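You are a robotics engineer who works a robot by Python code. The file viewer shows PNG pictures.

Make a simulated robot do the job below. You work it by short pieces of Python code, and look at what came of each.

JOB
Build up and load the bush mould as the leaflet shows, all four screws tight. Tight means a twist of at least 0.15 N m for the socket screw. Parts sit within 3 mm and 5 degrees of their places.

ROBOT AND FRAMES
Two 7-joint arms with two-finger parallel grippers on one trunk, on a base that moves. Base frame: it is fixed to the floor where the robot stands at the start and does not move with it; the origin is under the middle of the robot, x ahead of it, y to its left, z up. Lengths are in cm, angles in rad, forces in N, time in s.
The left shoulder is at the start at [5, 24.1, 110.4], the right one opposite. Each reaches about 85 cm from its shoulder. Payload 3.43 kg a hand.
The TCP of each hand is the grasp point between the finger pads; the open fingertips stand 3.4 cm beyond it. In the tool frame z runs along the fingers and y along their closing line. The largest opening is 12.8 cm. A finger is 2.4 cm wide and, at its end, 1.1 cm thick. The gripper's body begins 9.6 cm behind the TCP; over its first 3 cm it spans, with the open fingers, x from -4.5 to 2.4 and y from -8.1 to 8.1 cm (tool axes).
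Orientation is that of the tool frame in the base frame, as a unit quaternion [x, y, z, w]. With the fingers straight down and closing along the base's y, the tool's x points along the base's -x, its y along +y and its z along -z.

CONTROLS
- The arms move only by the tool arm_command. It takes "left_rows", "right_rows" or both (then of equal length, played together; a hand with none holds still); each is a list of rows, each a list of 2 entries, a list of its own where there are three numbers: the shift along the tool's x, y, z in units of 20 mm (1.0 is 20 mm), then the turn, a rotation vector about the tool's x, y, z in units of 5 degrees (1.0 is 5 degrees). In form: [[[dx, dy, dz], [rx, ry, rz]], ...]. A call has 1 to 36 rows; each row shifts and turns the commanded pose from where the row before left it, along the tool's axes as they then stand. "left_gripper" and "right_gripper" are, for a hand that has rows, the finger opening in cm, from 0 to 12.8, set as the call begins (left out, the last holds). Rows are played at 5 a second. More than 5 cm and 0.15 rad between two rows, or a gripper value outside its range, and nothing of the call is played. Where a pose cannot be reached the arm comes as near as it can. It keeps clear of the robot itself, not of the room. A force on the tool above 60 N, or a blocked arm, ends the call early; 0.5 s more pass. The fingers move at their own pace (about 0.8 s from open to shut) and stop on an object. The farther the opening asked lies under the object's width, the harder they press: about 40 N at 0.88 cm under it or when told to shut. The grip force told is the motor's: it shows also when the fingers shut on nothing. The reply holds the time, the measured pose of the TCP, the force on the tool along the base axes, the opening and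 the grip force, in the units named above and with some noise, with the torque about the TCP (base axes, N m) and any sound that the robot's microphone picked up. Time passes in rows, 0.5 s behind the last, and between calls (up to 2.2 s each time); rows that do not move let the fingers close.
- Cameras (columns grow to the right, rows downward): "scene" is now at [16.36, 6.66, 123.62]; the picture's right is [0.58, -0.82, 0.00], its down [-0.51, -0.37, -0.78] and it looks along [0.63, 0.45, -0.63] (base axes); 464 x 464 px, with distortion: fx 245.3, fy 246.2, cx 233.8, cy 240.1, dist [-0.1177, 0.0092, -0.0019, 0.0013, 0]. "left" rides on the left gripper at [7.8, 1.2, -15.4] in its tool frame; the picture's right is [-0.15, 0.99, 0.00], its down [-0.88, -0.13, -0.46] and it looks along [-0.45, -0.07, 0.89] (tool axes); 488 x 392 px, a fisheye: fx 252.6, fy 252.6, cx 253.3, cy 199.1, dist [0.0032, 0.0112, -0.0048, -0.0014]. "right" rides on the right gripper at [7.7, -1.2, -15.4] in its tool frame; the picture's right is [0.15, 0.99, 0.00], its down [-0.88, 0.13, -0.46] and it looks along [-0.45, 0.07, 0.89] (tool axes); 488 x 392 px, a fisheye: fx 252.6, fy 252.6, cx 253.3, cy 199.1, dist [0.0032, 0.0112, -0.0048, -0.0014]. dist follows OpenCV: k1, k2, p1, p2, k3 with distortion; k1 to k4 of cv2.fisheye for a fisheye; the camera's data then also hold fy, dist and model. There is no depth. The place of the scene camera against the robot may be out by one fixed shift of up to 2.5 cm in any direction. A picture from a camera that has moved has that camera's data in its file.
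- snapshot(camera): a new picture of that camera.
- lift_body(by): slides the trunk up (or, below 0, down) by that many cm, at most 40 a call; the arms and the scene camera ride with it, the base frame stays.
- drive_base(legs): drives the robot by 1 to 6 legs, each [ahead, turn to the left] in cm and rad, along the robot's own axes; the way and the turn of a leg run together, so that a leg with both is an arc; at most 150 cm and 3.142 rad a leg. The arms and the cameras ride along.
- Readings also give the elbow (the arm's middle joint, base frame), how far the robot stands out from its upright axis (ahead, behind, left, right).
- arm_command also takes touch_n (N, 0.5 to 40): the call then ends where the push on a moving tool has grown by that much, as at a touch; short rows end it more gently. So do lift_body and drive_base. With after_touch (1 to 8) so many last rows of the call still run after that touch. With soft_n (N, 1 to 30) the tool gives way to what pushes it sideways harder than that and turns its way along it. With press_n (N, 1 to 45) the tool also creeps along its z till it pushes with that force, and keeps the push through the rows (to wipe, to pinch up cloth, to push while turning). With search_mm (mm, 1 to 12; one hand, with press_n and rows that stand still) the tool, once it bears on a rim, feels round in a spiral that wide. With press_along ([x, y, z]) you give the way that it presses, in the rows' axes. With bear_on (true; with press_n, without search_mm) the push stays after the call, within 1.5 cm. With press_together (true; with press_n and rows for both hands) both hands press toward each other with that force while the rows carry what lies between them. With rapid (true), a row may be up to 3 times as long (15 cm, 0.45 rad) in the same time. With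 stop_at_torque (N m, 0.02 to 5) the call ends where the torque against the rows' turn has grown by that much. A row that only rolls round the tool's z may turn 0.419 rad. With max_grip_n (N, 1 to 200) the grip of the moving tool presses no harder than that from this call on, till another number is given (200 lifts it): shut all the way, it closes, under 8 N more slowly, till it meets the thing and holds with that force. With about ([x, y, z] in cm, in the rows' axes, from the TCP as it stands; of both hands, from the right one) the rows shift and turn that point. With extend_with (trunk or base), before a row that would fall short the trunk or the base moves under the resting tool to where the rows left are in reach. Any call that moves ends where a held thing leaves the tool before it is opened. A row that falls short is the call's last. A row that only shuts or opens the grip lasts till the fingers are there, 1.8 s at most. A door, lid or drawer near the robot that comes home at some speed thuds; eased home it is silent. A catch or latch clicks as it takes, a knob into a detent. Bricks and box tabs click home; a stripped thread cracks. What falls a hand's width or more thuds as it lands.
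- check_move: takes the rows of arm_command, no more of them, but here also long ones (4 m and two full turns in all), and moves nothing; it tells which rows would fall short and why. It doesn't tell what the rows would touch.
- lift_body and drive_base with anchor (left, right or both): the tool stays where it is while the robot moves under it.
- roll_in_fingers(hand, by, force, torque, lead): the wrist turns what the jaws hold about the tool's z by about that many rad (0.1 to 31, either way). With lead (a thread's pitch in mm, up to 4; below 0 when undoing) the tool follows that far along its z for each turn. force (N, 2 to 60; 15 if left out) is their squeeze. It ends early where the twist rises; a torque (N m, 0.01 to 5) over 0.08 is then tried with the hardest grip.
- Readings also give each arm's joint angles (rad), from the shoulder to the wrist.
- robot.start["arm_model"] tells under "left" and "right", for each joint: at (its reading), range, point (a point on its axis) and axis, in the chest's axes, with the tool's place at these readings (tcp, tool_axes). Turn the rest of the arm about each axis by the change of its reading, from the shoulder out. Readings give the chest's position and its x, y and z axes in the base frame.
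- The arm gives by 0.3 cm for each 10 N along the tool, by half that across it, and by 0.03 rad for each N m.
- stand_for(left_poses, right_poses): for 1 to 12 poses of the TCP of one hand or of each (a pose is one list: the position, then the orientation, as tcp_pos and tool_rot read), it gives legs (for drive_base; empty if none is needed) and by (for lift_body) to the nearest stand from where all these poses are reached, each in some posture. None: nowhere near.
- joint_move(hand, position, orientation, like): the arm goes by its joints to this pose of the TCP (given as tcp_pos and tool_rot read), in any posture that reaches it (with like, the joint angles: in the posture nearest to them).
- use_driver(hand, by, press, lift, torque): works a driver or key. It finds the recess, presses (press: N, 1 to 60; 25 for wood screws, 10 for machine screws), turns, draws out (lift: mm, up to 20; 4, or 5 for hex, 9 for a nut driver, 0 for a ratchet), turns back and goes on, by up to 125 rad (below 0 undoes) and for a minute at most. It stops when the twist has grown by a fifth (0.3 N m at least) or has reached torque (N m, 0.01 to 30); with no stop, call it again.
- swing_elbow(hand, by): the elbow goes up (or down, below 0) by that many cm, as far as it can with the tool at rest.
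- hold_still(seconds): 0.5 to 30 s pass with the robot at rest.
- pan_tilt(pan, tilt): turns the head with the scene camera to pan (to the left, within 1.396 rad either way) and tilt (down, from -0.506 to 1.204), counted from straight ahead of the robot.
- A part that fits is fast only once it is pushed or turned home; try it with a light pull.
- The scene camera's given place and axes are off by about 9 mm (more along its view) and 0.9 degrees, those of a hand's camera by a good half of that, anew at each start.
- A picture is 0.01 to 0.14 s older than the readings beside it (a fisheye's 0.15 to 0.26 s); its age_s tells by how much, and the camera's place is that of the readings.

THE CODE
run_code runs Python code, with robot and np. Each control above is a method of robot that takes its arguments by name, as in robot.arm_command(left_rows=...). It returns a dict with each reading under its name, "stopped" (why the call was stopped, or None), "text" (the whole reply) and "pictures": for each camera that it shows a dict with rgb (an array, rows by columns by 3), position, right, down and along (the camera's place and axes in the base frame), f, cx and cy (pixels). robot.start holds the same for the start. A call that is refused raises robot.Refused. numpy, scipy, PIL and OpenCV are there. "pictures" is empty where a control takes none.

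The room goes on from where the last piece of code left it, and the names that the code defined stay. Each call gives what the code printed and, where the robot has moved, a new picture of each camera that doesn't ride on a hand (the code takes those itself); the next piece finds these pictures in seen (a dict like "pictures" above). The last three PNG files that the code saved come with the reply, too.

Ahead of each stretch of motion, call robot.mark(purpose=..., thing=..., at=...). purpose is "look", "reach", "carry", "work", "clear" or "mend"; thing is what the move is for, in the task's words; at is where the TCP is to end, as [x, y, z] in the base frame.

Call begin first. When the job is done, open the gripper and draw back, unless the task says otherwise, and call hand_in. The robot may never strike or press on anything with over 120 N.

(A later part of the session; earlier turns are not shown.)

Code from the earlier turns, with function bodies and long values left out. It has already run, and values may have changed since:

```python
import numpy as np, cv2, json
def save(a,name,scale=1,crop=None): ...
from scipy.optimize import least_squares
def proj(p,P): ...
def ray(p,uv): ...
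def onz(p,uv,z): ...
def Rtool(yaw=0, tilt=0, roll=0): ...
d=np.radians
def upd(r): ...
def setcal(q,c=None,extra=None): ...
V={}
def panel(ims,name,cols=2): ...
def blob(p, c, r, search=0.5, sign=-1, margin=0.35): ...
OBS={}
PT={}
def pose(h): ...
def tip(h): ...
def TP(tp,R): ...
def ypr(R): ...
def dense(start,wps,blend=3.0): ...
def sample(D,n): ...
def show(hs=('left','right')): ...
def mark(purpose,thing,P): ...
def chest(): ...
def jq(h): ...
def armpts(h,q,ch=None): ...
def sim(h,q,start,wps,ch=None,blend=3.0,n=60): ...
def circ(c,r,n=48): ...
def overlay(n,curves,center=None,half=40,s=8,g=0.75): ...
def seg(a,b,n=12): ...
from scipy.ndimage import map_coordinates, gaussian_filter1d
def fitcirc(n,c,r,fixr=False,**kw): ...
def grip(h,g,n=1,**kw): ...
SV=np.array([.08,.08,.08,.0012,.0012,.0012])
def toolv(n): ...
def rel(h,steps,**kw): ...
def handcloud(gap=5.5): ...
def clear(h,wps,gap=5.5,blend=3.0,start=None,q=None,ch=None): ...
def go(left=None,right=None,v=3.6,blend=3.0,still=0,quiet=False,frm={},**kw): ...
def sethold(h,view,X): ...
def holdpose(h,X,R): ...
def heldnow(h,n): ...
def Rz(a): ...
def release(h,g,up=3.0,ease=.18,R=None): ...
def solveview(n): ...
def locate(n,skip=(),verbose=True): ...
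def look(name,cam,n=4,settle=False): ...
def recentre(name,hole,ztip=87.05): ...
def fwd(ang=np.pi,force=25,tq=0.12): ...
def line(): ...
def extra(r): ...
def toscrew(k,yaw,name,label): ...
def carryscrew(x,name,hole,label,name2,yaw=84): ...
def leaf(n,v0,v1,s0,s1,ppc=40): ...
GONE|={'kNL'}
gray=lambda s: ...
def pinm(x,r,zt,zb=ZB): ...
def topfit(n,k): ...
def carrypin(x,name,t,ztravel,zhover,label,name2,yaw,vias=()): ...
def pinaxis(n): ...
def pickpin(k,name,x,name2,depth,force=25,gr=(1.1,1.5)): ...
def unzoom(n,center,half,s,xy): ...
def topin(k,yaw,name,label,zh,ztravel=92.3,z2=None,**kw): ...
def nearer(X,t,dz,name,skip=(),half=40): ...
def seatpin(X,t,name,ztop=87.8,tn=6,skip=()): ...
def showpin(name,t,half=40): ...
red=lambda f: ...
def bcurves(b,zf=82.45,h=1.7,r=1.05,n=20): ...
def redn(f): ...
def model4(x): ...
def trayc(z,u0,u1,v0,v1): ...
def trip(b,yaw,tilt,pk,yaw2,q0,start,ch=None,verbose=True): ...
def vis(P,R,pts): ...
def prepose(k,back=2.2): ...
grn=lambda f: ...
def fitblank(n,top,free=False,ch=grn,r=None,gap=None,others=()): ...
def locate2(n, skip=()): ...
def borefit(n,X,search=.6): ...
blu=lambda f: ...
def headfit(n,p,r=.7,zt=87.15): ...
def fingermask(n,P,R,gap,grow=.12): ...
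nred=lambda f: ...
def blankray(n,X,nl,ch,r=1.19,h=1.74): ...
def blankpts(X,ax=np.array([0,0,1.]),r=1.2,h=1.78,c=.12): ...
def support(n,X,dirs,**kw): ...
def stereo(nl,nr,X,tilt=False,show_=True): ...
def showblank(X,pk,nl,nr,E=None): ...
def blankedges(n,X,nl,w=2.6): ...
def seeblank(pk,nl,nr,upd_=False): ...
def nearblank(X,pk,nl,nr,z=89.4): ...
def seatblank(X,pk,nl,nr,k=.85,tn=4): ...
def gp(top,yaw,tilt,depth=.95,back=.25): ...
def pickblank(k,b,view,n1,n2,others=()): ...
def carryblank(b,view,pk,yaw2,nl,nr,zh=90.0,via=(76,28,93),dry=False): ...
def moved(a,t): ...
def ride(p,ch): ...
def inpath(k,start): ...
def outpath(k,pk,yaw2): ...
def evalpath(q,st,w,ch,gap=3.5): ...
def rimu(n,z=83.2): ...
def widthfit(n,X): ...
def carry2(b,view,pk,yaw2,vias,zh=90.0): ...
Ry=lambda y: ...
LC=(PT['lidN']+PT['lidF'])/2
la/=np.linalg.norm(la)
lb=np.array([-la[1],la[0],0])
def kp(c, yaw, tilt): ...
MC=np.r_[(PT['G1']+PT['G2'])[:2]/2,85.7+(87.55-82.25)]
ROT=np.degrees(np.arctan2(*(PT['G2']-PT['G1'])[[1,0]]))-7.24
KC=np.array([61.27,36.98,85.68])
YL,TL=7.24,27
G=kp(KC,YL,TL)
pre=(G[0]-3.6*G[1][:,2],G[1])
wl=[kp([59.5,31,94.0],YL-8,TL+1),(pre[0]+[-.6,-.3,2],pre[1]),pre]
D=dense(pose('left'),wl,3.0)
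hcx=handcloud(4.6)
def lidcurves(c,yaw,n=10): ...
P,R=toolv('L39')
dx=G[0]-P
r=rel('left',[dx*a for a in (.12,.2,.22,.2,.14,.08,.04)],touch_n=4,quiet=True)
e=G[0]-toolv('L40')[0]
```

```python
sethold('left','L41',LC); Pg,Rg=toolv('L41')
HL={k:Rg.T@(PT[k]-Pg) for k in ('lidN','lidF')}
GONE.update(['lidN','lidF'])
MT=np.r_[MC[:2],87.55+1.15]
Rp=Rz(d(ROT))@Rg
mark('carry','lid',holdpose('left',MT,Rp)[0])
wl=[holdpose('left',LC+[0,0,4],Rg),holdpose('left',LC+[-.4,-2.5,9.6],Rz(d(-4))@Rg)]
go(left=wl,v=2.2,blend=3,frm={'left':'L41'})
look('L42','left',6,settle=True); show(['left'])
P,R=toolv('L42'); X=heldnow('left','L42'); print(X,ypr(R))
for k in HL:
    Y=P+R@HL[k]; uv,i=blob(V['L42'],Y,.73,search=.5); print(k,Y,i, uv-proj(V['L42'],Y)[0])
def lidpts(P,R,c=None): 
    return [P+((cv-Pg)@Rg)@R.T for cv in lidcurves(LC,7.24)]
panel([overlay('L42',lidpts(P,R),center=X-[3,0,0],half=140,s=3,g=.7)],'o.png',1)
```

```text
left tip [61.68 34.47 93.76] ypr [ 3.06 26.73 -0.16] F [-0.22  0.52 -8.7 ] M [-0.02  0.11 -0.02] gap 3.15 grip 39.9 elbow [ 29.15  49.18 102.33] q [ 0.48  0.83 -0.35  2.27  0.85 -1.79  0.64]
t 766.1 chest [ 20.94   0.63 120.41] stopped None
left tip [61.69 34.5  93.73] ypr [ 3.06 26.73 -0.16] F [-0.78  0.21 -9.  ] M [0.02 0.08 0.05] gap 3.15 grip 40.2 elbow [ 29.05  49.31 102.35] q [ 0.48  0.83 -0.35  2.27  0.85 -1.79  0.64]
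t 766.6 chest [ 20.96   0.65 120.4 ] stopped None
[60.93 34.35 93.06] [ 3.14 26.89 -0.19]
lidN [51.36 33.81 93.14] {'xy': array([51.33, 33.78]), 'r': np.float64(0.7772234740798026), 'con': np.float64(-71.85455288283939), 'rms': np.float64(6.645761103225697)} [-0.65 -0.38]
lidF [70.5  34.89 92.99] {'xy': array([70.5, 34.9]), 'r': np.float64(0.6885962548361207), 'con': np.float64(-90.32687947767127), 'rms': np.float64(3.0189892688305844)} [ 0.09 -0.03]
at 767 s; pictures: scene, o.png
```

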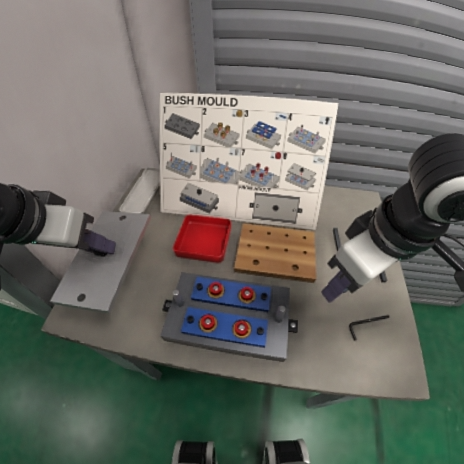

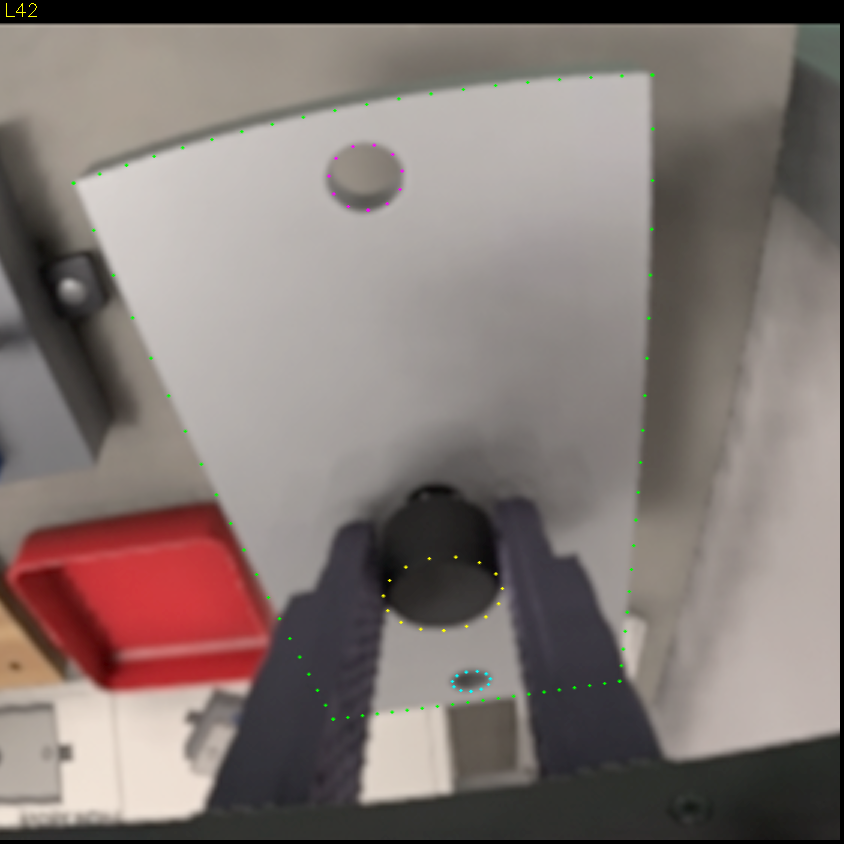

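```python
look('R107','right',6); locate2('R107')
wl=[holdpose('left',[MT[0],MT[1],93.3],Rp),holdpose('left',[MT[0],MT[1],92.1],Rp)]
print(evalpath(jq('left'),toolv('L42'),wl,chest())[1])
D=dense(toolv('L42'),wl,1.0); rp=pose('right'); rc=rp[0]+handcloud(2.4)@rp[1].T
from scipy.spatial.distance import cdist
L_=[lidpts(P,R)[0] for P,R in sample(D,60)]
print('lid to right hand',min(cdist(x,rc).min() for x in L_),'umin',min(x[:,0].min() for x in L_),'vmax',max(x[:,1].max() for x in L_),'zmin',min(x[:,2].min() for x in L_))
go(left=wl,v=2.6,blend=1.0,frm={'left':'L42'})
look('L43','left',6,settle=True); look('R108','right',6); show(['left'])
V['R108']['extra']=V['R107']['extra'].copy(); setcal(V['R108'])
P,R=toolv('L43'); print(heldnow('left','L43'),ypr(R))
pins=[circ(PT[k],.53,12) for k in ('G1','G2')]+[circ(PT[k],.68,12) for k in ('gL','gR')]
panel([overlay('L43',lidpts(P,R)+pins,center=MT+[0,5,2],half=150,s=3,g=.7),overlay('R108',lidpts(P,R)+pins,center=MT+[0,-5,0],half=112,s=4,g=.7)],'o.png')
```

```text
R107 {'NL': (35, 0.008), 'NR': (43, 0.01), 'FL': (35, 0.009), 'FR': (36, 0.009)} {'qNL': [0.06, -0.03], 'qNR': [-0.01, -0.02], 'qFL': [0.09, -0.01], 'qFR': [-0.06, 0.1]} extra [ 0.04  0.03 -0.04] tip [60.94 -9.   91.11] [39.9   7.77 -0.29]
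post 13.9 table 19.8 knob 24.6 q6min -1.79 q4 2.02..2.30 sw 0.80 e 0.0
lid to right hand 4.8049594306629775 umin 46.99959047668025 vmax 40.58028444071981 zmin 92.1
left tip [56.84  8.46 92.63] ypr [-90.09  27.07  -0.01] F [ 0.3  -0.34 -7.6 ] M [0.12 0.01 0.03] gap 3.15 grip 40.1 elbow [ 40.57  41.64 102.29] q [ 0.83  0.47 -0.83  2.03  1.32 -1.7  -0.5 ]
t 770.8 chest [ 20.87   0.57 120.3 ] stopped None
left tip [56.84  8.44 92.65] ypr [-90.07  27.01   0.09] F [-0.13 -0.06 -8.7 ] M [0.06 0.01 0.05] gap 3.15 grip 40.5 elbow [ 40.57  41.64 102.29] q [ 0.83  0.47 -0.83  2.03  1.32 -1.7  -0.5 ]
t 771.3 chest [ 20.88   0.56 120.3 ] stopped None
[56.79  9.23 91.9 ] [-90.01  27.08   0.05]
at 771 s; pictures: scene, o.png
```

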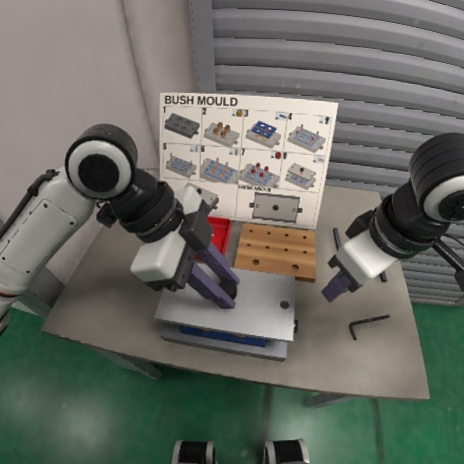

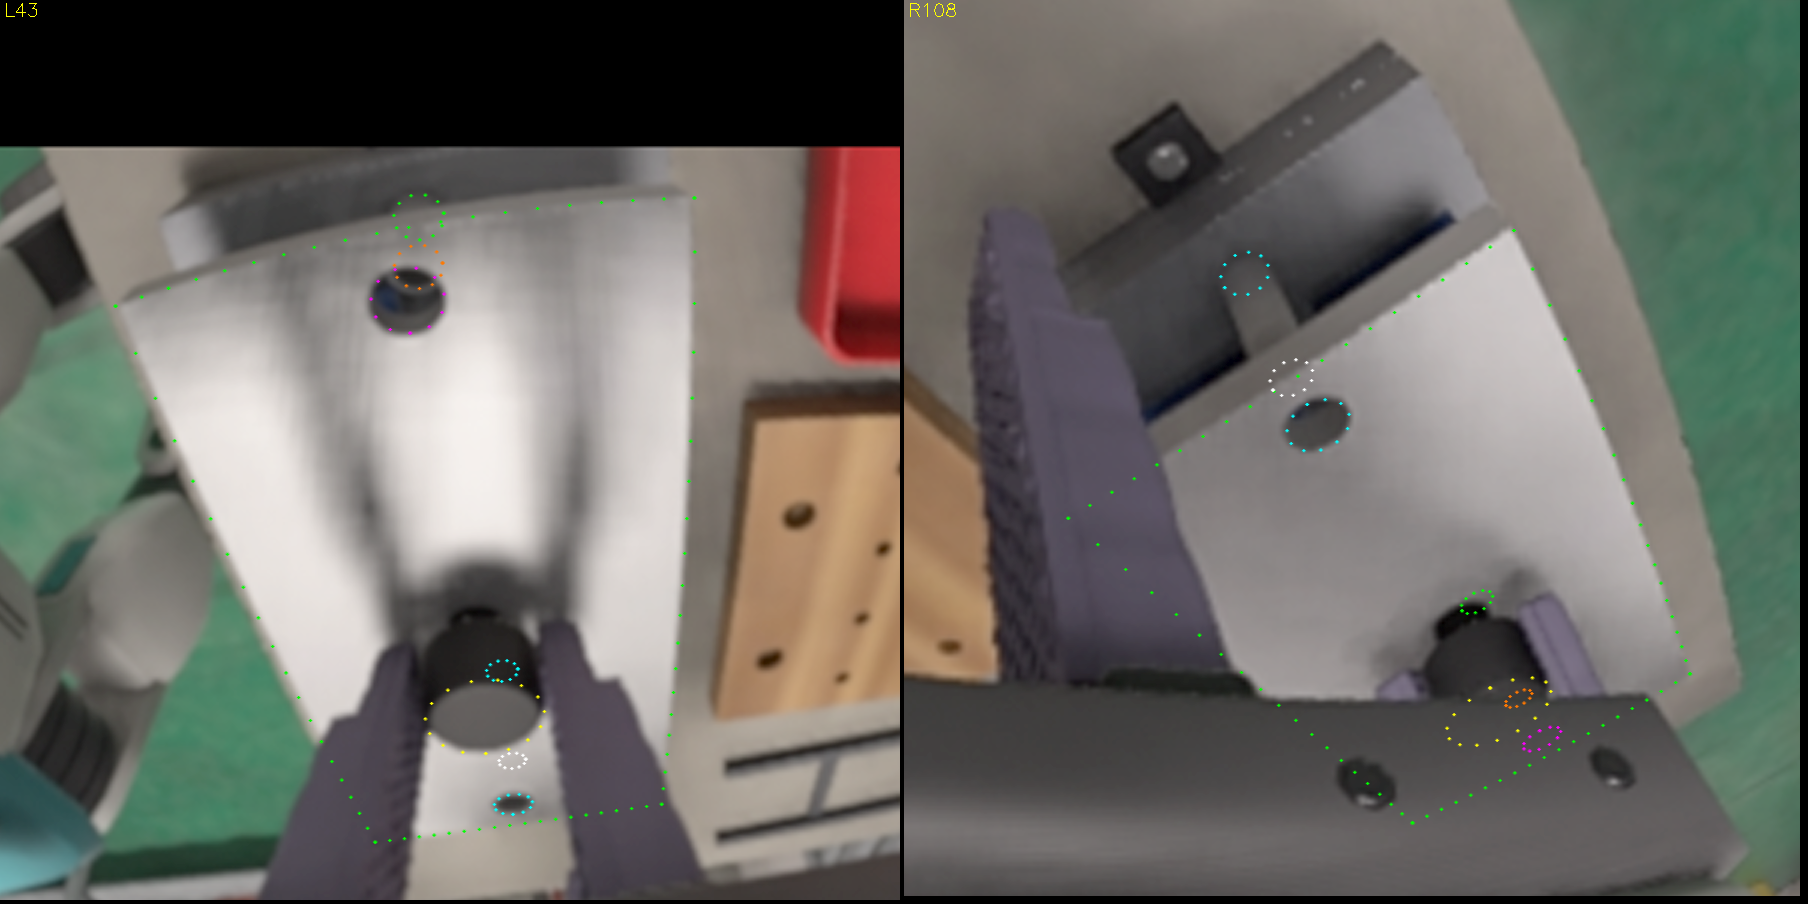

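```python
def shiftbetween(n1,n2,X,half=9):
    u=proj(V[n1],X)[0].round().astype(int); a=V[n1]['f32'].mean(2)[u[1]-half:u[1]+half+1,u[0]-half:u[0]+half+1]; g=V[n2]['f32'].mean(2)
    Y,Xx=np.mgrid[u[1]-half:u[1]+half+1,u[0]-half:u[0]+half+1]
    def f(t):
        b=map_coordinates(g,[Y+t[1],Xx+t[0]],order=3); A=np.stack([b.ravel(),np.ones(b.size)],1); return A@np.linalg.lstsq(A,a.ravel(),rcond=None)[0]-a.ravel()
    return proj(V[n1],X)[0],least_squares(f,[0.1,0.1],diff_step=None).x
def tieright(n,ref='R107'):
    for k,X in (('tbolt',onz(V[ref],proj(V[ref],[57,-3.6,83.5])[0],83.5)[0]),('tcorner',np.array([49.7,-2.1,84.2])),('track',np.array([68.5,-12.4,83.5])),('tkey',np.array([56.5,-16,82.5]))):
        u,s=shiftbetween(ref,n,X); PT[k]=X; OBS[n,k]=(u+s,.1); print(k,np.round(u),np.round(s,2),end='; ')
    e=solveview(n); print({k:np.round(v,2).tolist() for k,v in e.items()}, toolv(n)[0]-toolv(ref)[0])
tieright('R108')
# pins as seen in the reference picture
for k in ('G1','G2'):
    q=dict(V['R107']); uv,i=blob(q,PT[k],.53,search=.3,sign=1,margin=.2); print(k,i)
def lineedge(n,A,B,nrm,w=.3,sign=0,N=14):
    out=[]; g=V[n]['f32'].mean(2); ts=np.linspace(-w,w,41)
    for p in seg(A,B,N):
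        uv=proj(V[n],p+ts[:,None]*nrm); pr=map_coordinates(g,[uv[:,1],uv[:,0]],order=1); dp=np.linalg.norm(uv[1]-uv[0])
        gr=gaussian_filter1d(pr,max(.5/dp,.5),order=1,mode='nearest')/dp; s=abs(gr) if sign==0 else sign*gr; i=np.argmax(s)
        if 2<i<38 and s[i]>4: out.append(proj(V[n],p+ts[i]*nrm)[0])
    return np.array(out)
PT['wg1']=np.array([69.85,5.36,83.75]); PT['wg2']=np.array([69.83,-3.42,83.75])
def lidfit(nl,nr):
    P,R=toolv(nl); W=lambda X,P,R:P+((np.array(X)-Pg)@Rg)@R.T
    obsL={}
    for k in ('wg1','wg2'):
        f=fitcirc(nl,PT[k],.75,fixr=False,sign=1,w=.4); obsL[k]=proj(V[nl],np.r_[f[0][:2],83.75])[0]; print(k,f)
    hF=W(PT['lidF'],P,R); f=fitcirc(nr,hF,.75,sign=1,w=.35); uF=proj(V[nr],np.r_[f[0][:2],hF[2]])[0]; print('far hole',f,hF)
    c=lambda a,b:LC+a*la+b*lb
    ed=[(c(11.13,-5.3),c(11.13,1.5),R@Rg.T@la),(c(10.5,-5.8),c(-8,-5.8),-R@Rg.T@lb)]
    E=[lineedge(nr,W(A,P,R),W(B,P,R),nm,sign=-1) for A,B,nm in ed]
    def res(e):
        V[nl]['extra']=e; setcal(V[nl]); P,R=toolv(nl); r=[(proj(V[nl],PT[k])[0]-u)/.4 for k,u in obsL.items()]
        r.append((proj(V[nr],W(PT['lidF'],P,R))[0]-uF)/.2)
        for (A,B,nm),pts in zip(ed,E):
            a,b=W(A,P,R),W(B,P,R); n_=np.cross(a-V[nr]['position'],b-V[nr]['position']); n_/=np.linalg.norm(n_)
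            r.append(ray(V[nr],pts)@n_*252/1.0)
        res.r=r; return np.concatenate(r+[e/SV])
    s=least_squares(res,V[nl].get('extra',np.zeros(6)),x_scale=SV,loss='soft_l1',f_scale=2); res(s.x); P,R=toolv(nl)
    print('extra',s.x[:3],np.degrees(s.x[3:]),[np.round(x,1) for x in res.r[:3]],[round(float(np.mean(x)),2) for x in res.r[3:]])
    hN,hF=W(PT['lidN'],P,R),W(PT['lidF'],P,R); print('left hole',hN,'corr',(PT['G1']-hN)[:2],'right hole',hF,'corr',(PT['G2']-hF)[:2],'normal',R@Rg.T@[0,0,1.])
    cv=lidpts(P,R)[1:3]+pins
    panel([overlay(nl,cv,center=hN,half=30,s=10,g=.6),overlay(nr,cv,center=hF-[0,0,2],half=38,s=8,g=.6)],'o.png')
    return hN,hF
hN,hF=lidfit('L43','R108')
```

```text
tbolt [315. 154.] [0.1 0.1]; tcorner [378. 128.] [0.1 0.1]; track [184. 162.] [0.1 0.1]; tkey [240.  61.] [0.15 0.12]; {'tbolt': [0.01, 0.0], 'tcorner': [-0.0, 0.01], 'track': [0.02, 0.01], 'tkey': [-0.02, -0.01]} [ 0.   -0.02 -0.  ]
G1 {'xy': array([57.05, 18.75]), 'r': np.float64(0.3574651682325095), 'con': np.float64(133.9722912313761), 'rms': np.float64(13.285956055256111)}
G2 {'xy': array([57.  , -0.25]), 'r': np.float64(0.5459985133637618), 'con': np.float64(51.41351374398504), 'rms': np.float64(5.420392536460308)}
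wg1 (array([69.96,  5.23,  0.71]), 72, 0.006)
wg2 (array([69.96, -3.67,  0.65]), 72, 0.016)
far hole (array([56.81, -0.38,  0.76]), 72, 0.011) [56.8  -0.36 91.86]
extra [ 0.01 -0.07  0.04] [ 0.05 -0.03 -0.08] [array([-0.9,  0.1]), array([-0.9, -0.6]), array([-0.4, -2.1])] [0.47, 0.05]
left hole [56.77 18.84 91.85] corr [0.23 0.04] right hole [56.81 -0.33 91.75] corr [0.14 0.04] normal [ 0. -0.  1.]
at 771 s; pictures: o.png
```

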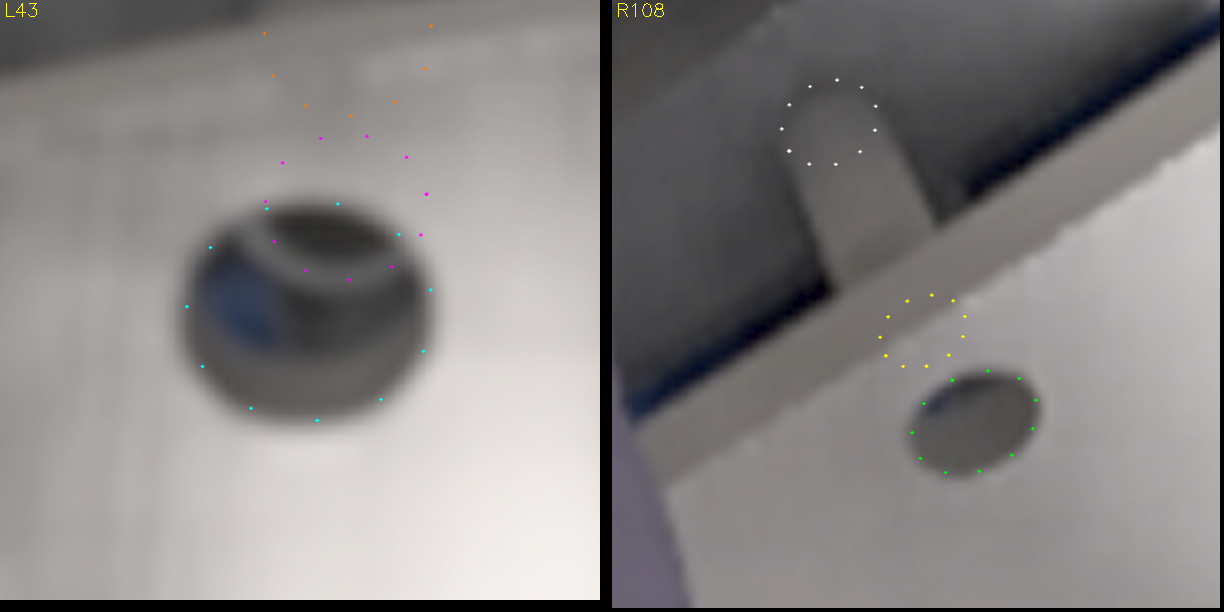

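```python
rel('left',[[.09,.035,-.12],[.06,.025,-.18]],quiet=True)
look('L44','left',6,settle=True); look('R109','right',6); show(['left'])
V['R109']['extra']=V['R108']['extra'].copy(); setcal(V['R109']); tieright('R109')
hN,hF=lidfit('L44','R109')
```

```text
left tip [57.03  8.54 92.46] ypr [-90.09  27.07  -0.01] F [-0.58 -0.63 -8.2 ] M [ 0.05 -0.02 -0.01] gap 3.15 grip 40.3 elbow [ 40.72  41.7  102.35] q [ 0.83  0.47 -0.83  2.02  1.32 -1.7  -0.51]
t 772.6 chest [ 20.88   0.57 120.3 ] stopped None
tbolt [315. 154.] [0.02 0.16]; tcorner [378. 128.] [0.1 0.1]; track [184. 162.] [0.1 0.1]; tkey [240.  61.] [0.19 0.14]; {'tbolt': [0.07, -0.03], 'tcorner': [-0.03, 0.05], 'track': [0.01, 0.0], 'tkey': [-0.05, -0.01]} [ 0.   -0.02 -0.  ]
wg1 (array([70.04,  5.36,  0.7 ]), 72, 0.005)
wg2 (array([70.06, -3.49,  0.66]), 72, 0.021)
far hole (array([56.99, -0.36,  0.77]), 72, 0.013) [57.12 -0.37 91.5 ]
extra [-0.09  0.    0.03] [-0.   -0.09 -0.03] [array([-0.6,  0.2]), array([-0.9, -0.3]), array([-0.6, -1.6])] [0.43, 0.07]
left hole [56.94 18.79 91.59] corr [0.06 0.09] right hole [56.98 -0.38 91.48] corr [-0.03  0.09] normal [ 0. -0.  1.]
at 773 s; pictures: scene, o.png
```

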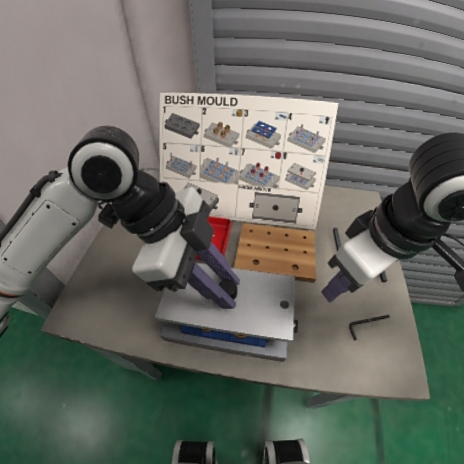

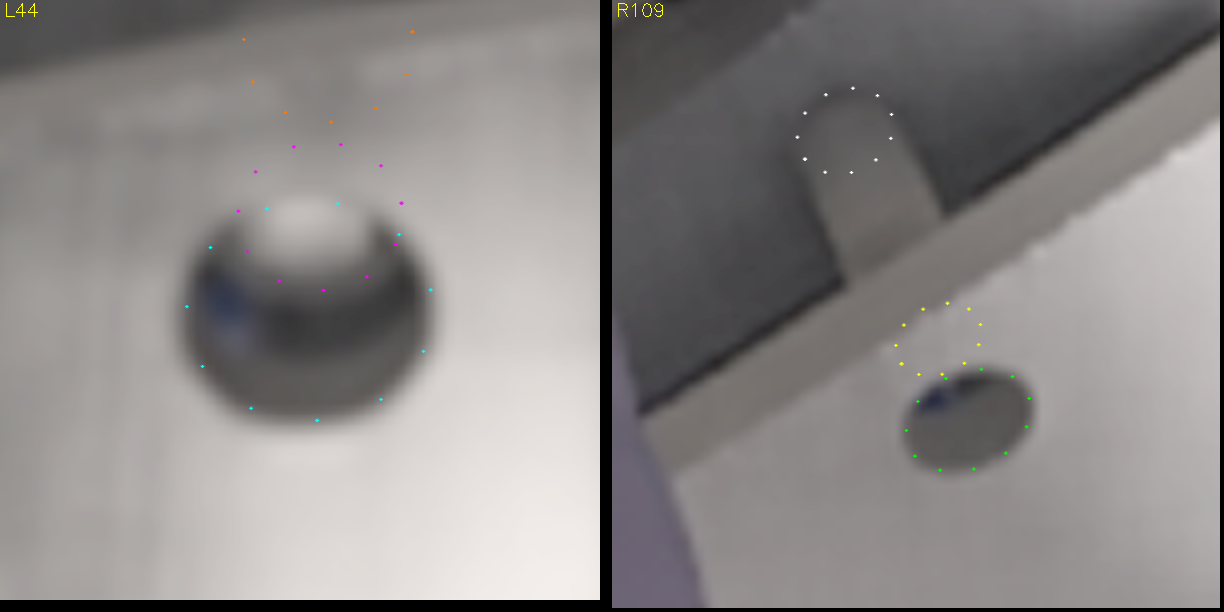

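```python
t0=tip('left')
r=rel('left',[[0,.06,-.12],[0,0,-.18],[0,0,-.2],[0,0,-.2],[0,0,-.22]]+[[0,0,-.28]]*10,touch_n=6)
print(tip('left')-t0)
look('L45','left',6,settle=True); look('R110','right',6); show(['left'])
V['R110']['extra']=V['R109']['extra'].copy(); setcal(V['R110']); tieright('R110')
P,R=toolv('L45'); print(heldnow('left','L45'))
panel([overlay('L45',lidpts(P,R)+pins[:2],center=MT+[0,5,0],half=150,s=3,g=.7),overlay('R110',lidpts(P,R)+pins[:2],center=MT+[0,-5,0],half=112,s=4,g=.7)],'o.png')
```

```text
left tip [57.12  8.66 89.55] ypr [-89.99  27.18   0.03] F [-0.28 -0.43 -5.9 ] M [-0.01 -0.04 -0.01] gap 3.15 grip 39.9 elbow [ 39.59  41.7  100.94] q [ 0.78  0.49 -0.86  2.    1.27 -1.64 -0.56]
t 776.0 chest [ 20.86   0.58 120.3 ] stopped stopped in row 15 (left hand): the force on the tool changed by as much as was asked; the commanded pose now lies on the row's line, as far along as the tool got
   >> stopped in row 15 (left hand): the force on the tool changed by as much as was asked; the commanded pose now lies on the row's line, as far along as the tool got
[ 0.09  0.12 -2.92]
left tip [57.12  8.66 89.55] ypr [-89.99  27.18   0.03] F [-0.58 -0.63 -6.4 ] M [-0.01 -0.01 -0.01] gap 3.15 grip 40.0 elbow [ 39.59  41.7  100.94] q [ 0.78  0.49 -0.86  2.    1.27 -1.64 -0.56]
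t 776.5 chest [ 20.86   0.58 120.3 ] stopped None
tbolt [315. 154.] [0.1  0.09]; tcorner [378. 128.] [0.09 0.09]; track [184. 162.] [0.1 0.1]; tkey [240.  61.] [0.11 0.11]; {'tbolt': [0.01, -0.0], 'tcorner': [0.0, 0.01], 'track': [0.01, 0.0], 'tkey': [-0.01, -0.01]} [-0.   -0.02 -0.  ]
[56.89  9.39 88.83]
at 776 s; pictures: scene, o.png
```

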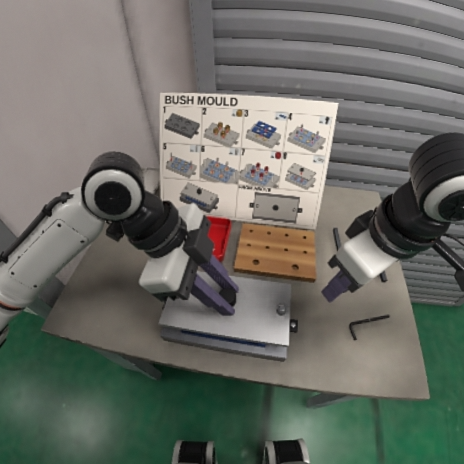

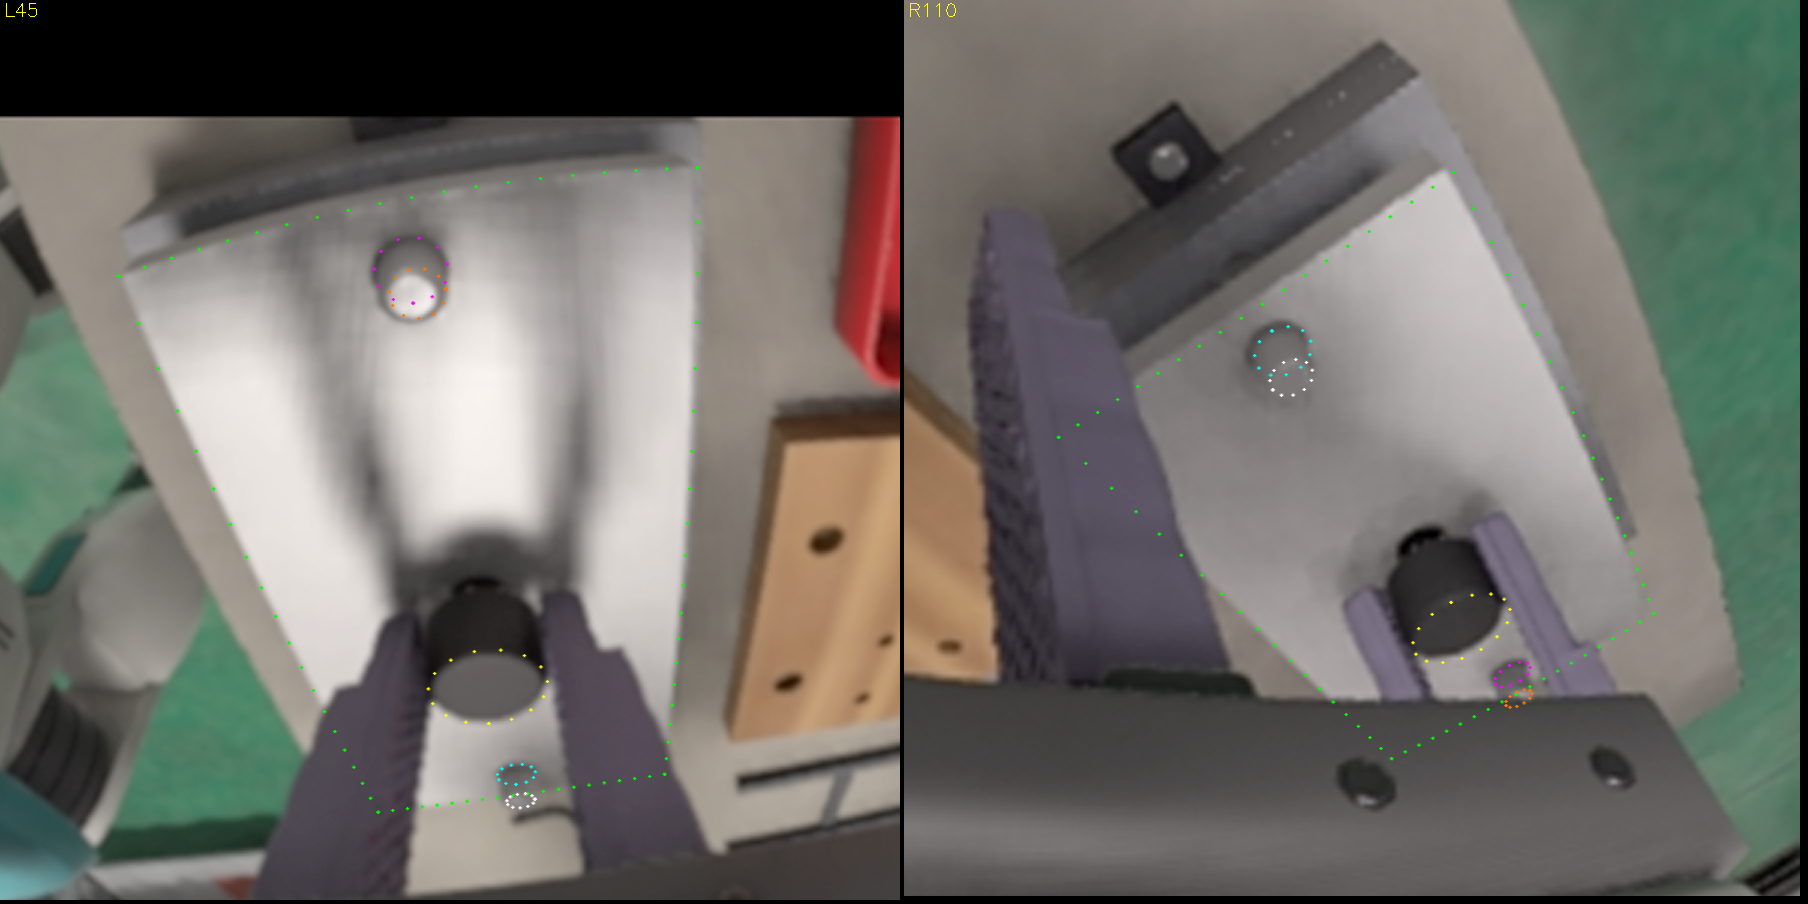

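```python
mark('work','lid',pose('left')[0])
t0=tip('left')
r=rel('left',[[0,0,-.1]]*5+[[0,0,0]]*2)
print(tip('left')-t0)
look('R111','right',6); V['R111']['extra']=V['R110']['extra'].copy(); setcal(V['R111']); tieright('R111')
cor=np.array([MT[0]-5.8,MT[1]-11.13,88.6])
print(shiftbetween('R110','R111',cor,6),shiftbetween('R110','R111',np.r_[MT[:2],90.5],8))
```

```text
left tip [57.12  8.69 89.55] ypr [-89.99  27.18   0.03] F [ 2.69 -1.63  3.3 ] M [ 0.07  0.09 -0.01] gap 3.15 grip 40.0 elbow [ 39.38  42.1  101.04] q [ 0.78  0.5  -0.86  2.    1.27 -1.64 -0.56]
t 777.9 chest [ 20.84   0.53 120.3 ] stopped None
[-0.    0.02  0.  ]
tbolt [315. 154.] [-0.02  0.3 ]; tcorner [378. 128.] [0.06 0.12]; track [184. 162.] [0.1 0.1]; tkey [240.  61.] [0.2  0.37]; {'tbolt': [0.06, -0.08], 'tcorner': [-0.04, 0.14], 'track': [0.06, 0.06], 'tkey': [-0.09, -0.09]} [-0.02 -0.02  0.01]
(array([384.91, 155.33]), array([0.1 , 0.26])) (array([383.75, 260.68]), array([0.1 , 0.24]))
at 778 s; pictures: scene
```

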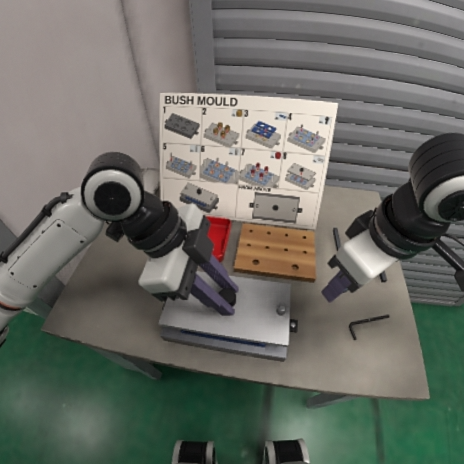

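```python
wl=[TP([57.1,10.5,95.5],pose('left')[1]),TP([55,21,101],Rtool(d(-75),d(28)))]
wr=[TP([61,-18,99],Rtool(d(40),d(10)))]
mark('clear','lid',wl[-1][0])
release('left',5.5,up=2.4,ease=.12)
print(evalpath(jq('left'),pose('left'),wl,chest())[1]); clear('right',wr,5.5)
go(left=wl,right=wr,v=3.0,blend=3,right_gripper=5.5)
look('S15','scene',8,settle=True); look('L46','left',6); look('R112','right',6)
LT_=np.r_[MT[:2],88.6]
cv=lidcurves(LT_,89.85)+pins[:2]
panel([overlay('S15',cv,center=LT_,half=90,s=4,g=.9),overlay('R112',cv,center=LT_,half=90,s=4,g=.7),overlay('L46',cv,center=LT_,half=120,s=3,g=.7)],'o.png',2)
save(V['S15']['rgb'],'o2.png',scale=2)
```

```text
post 11.9 table 20.6 knob 25.0 q6min -1.77 q4 2.01..2.19 sw 0.91 e 0.0
right leaflet 20.9 wall 53.8 arm axis to wall 61.4 ikerr 0.00 q [ 1.49  1.24 -1.27  2.32  1.61 -1.6   0.56] elbow [ 46.66 -48.52 119.91] low elbow 116.2
left tip [ 54.89  21.04 100.79] ypr [-75.13  27.95   0.25] F [ 0.89 -0.47  0.  ] M [ 0.01 -0.02  0.01] gap 5.54 grip 0.0 elbow [ 33.99  51.18 108.34] q [ 0.87  0.88 -0.55  2.19  1.64 -1.71 -0.37]
right tip [ 60.94 -18.06  99.03] ypr [39.82 10.14 -0.06] F [ 0.06 -0.13 -0.3 ] M [-0.01  0.02 -0.01] gap 5.53 grip 0.1 elbow [ 46.49 -48.57 119.74] q [ 1.47  1.25 -1.25  2.33  1.61 -1.61  0.56]
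t 781.4 chest [ 20.84   0.57 120.27] stopped None
at 782 s; pictures: scene, o.png, o2.png
```

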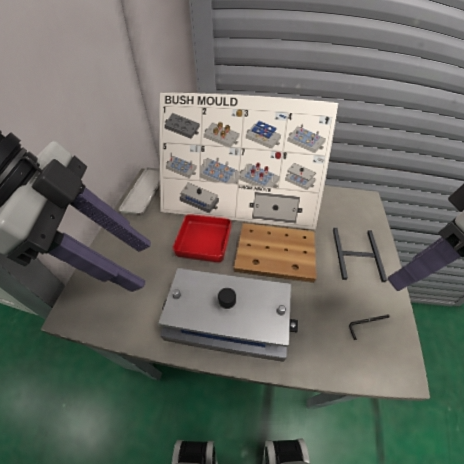

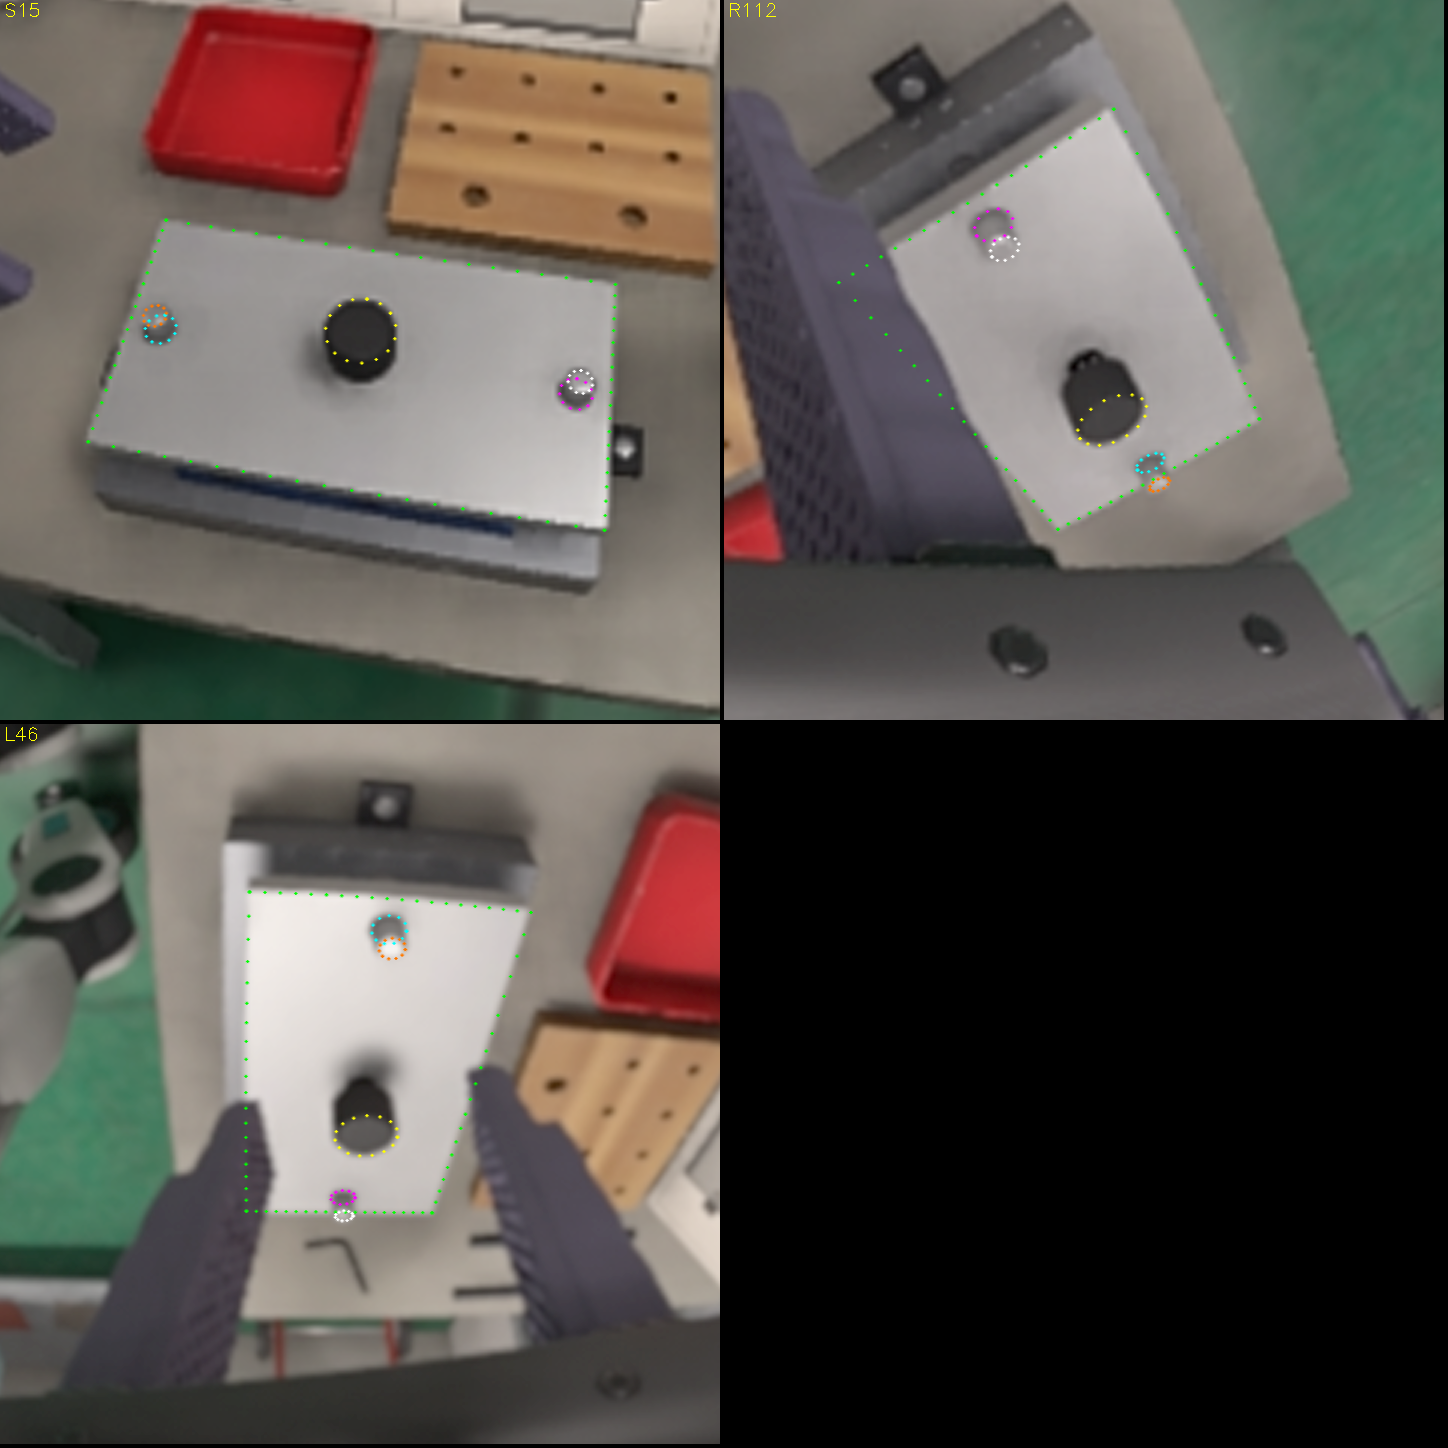

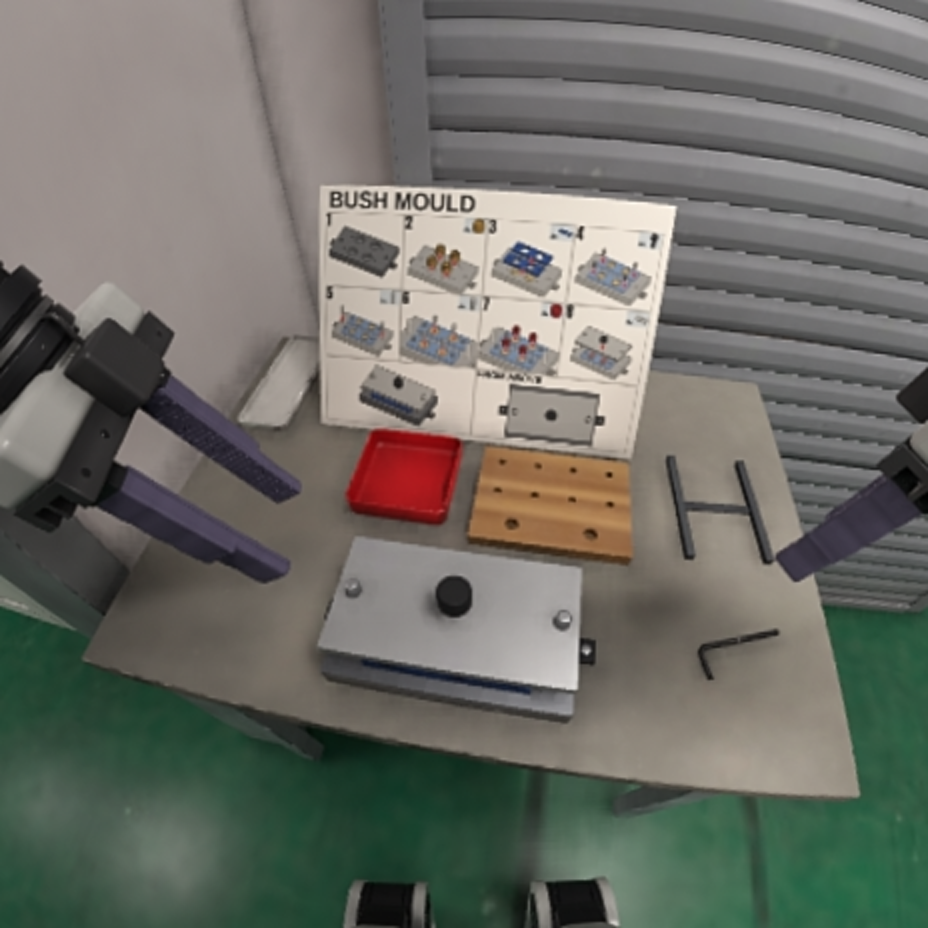

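Request:
hand_in()

```text
Handed in.
```

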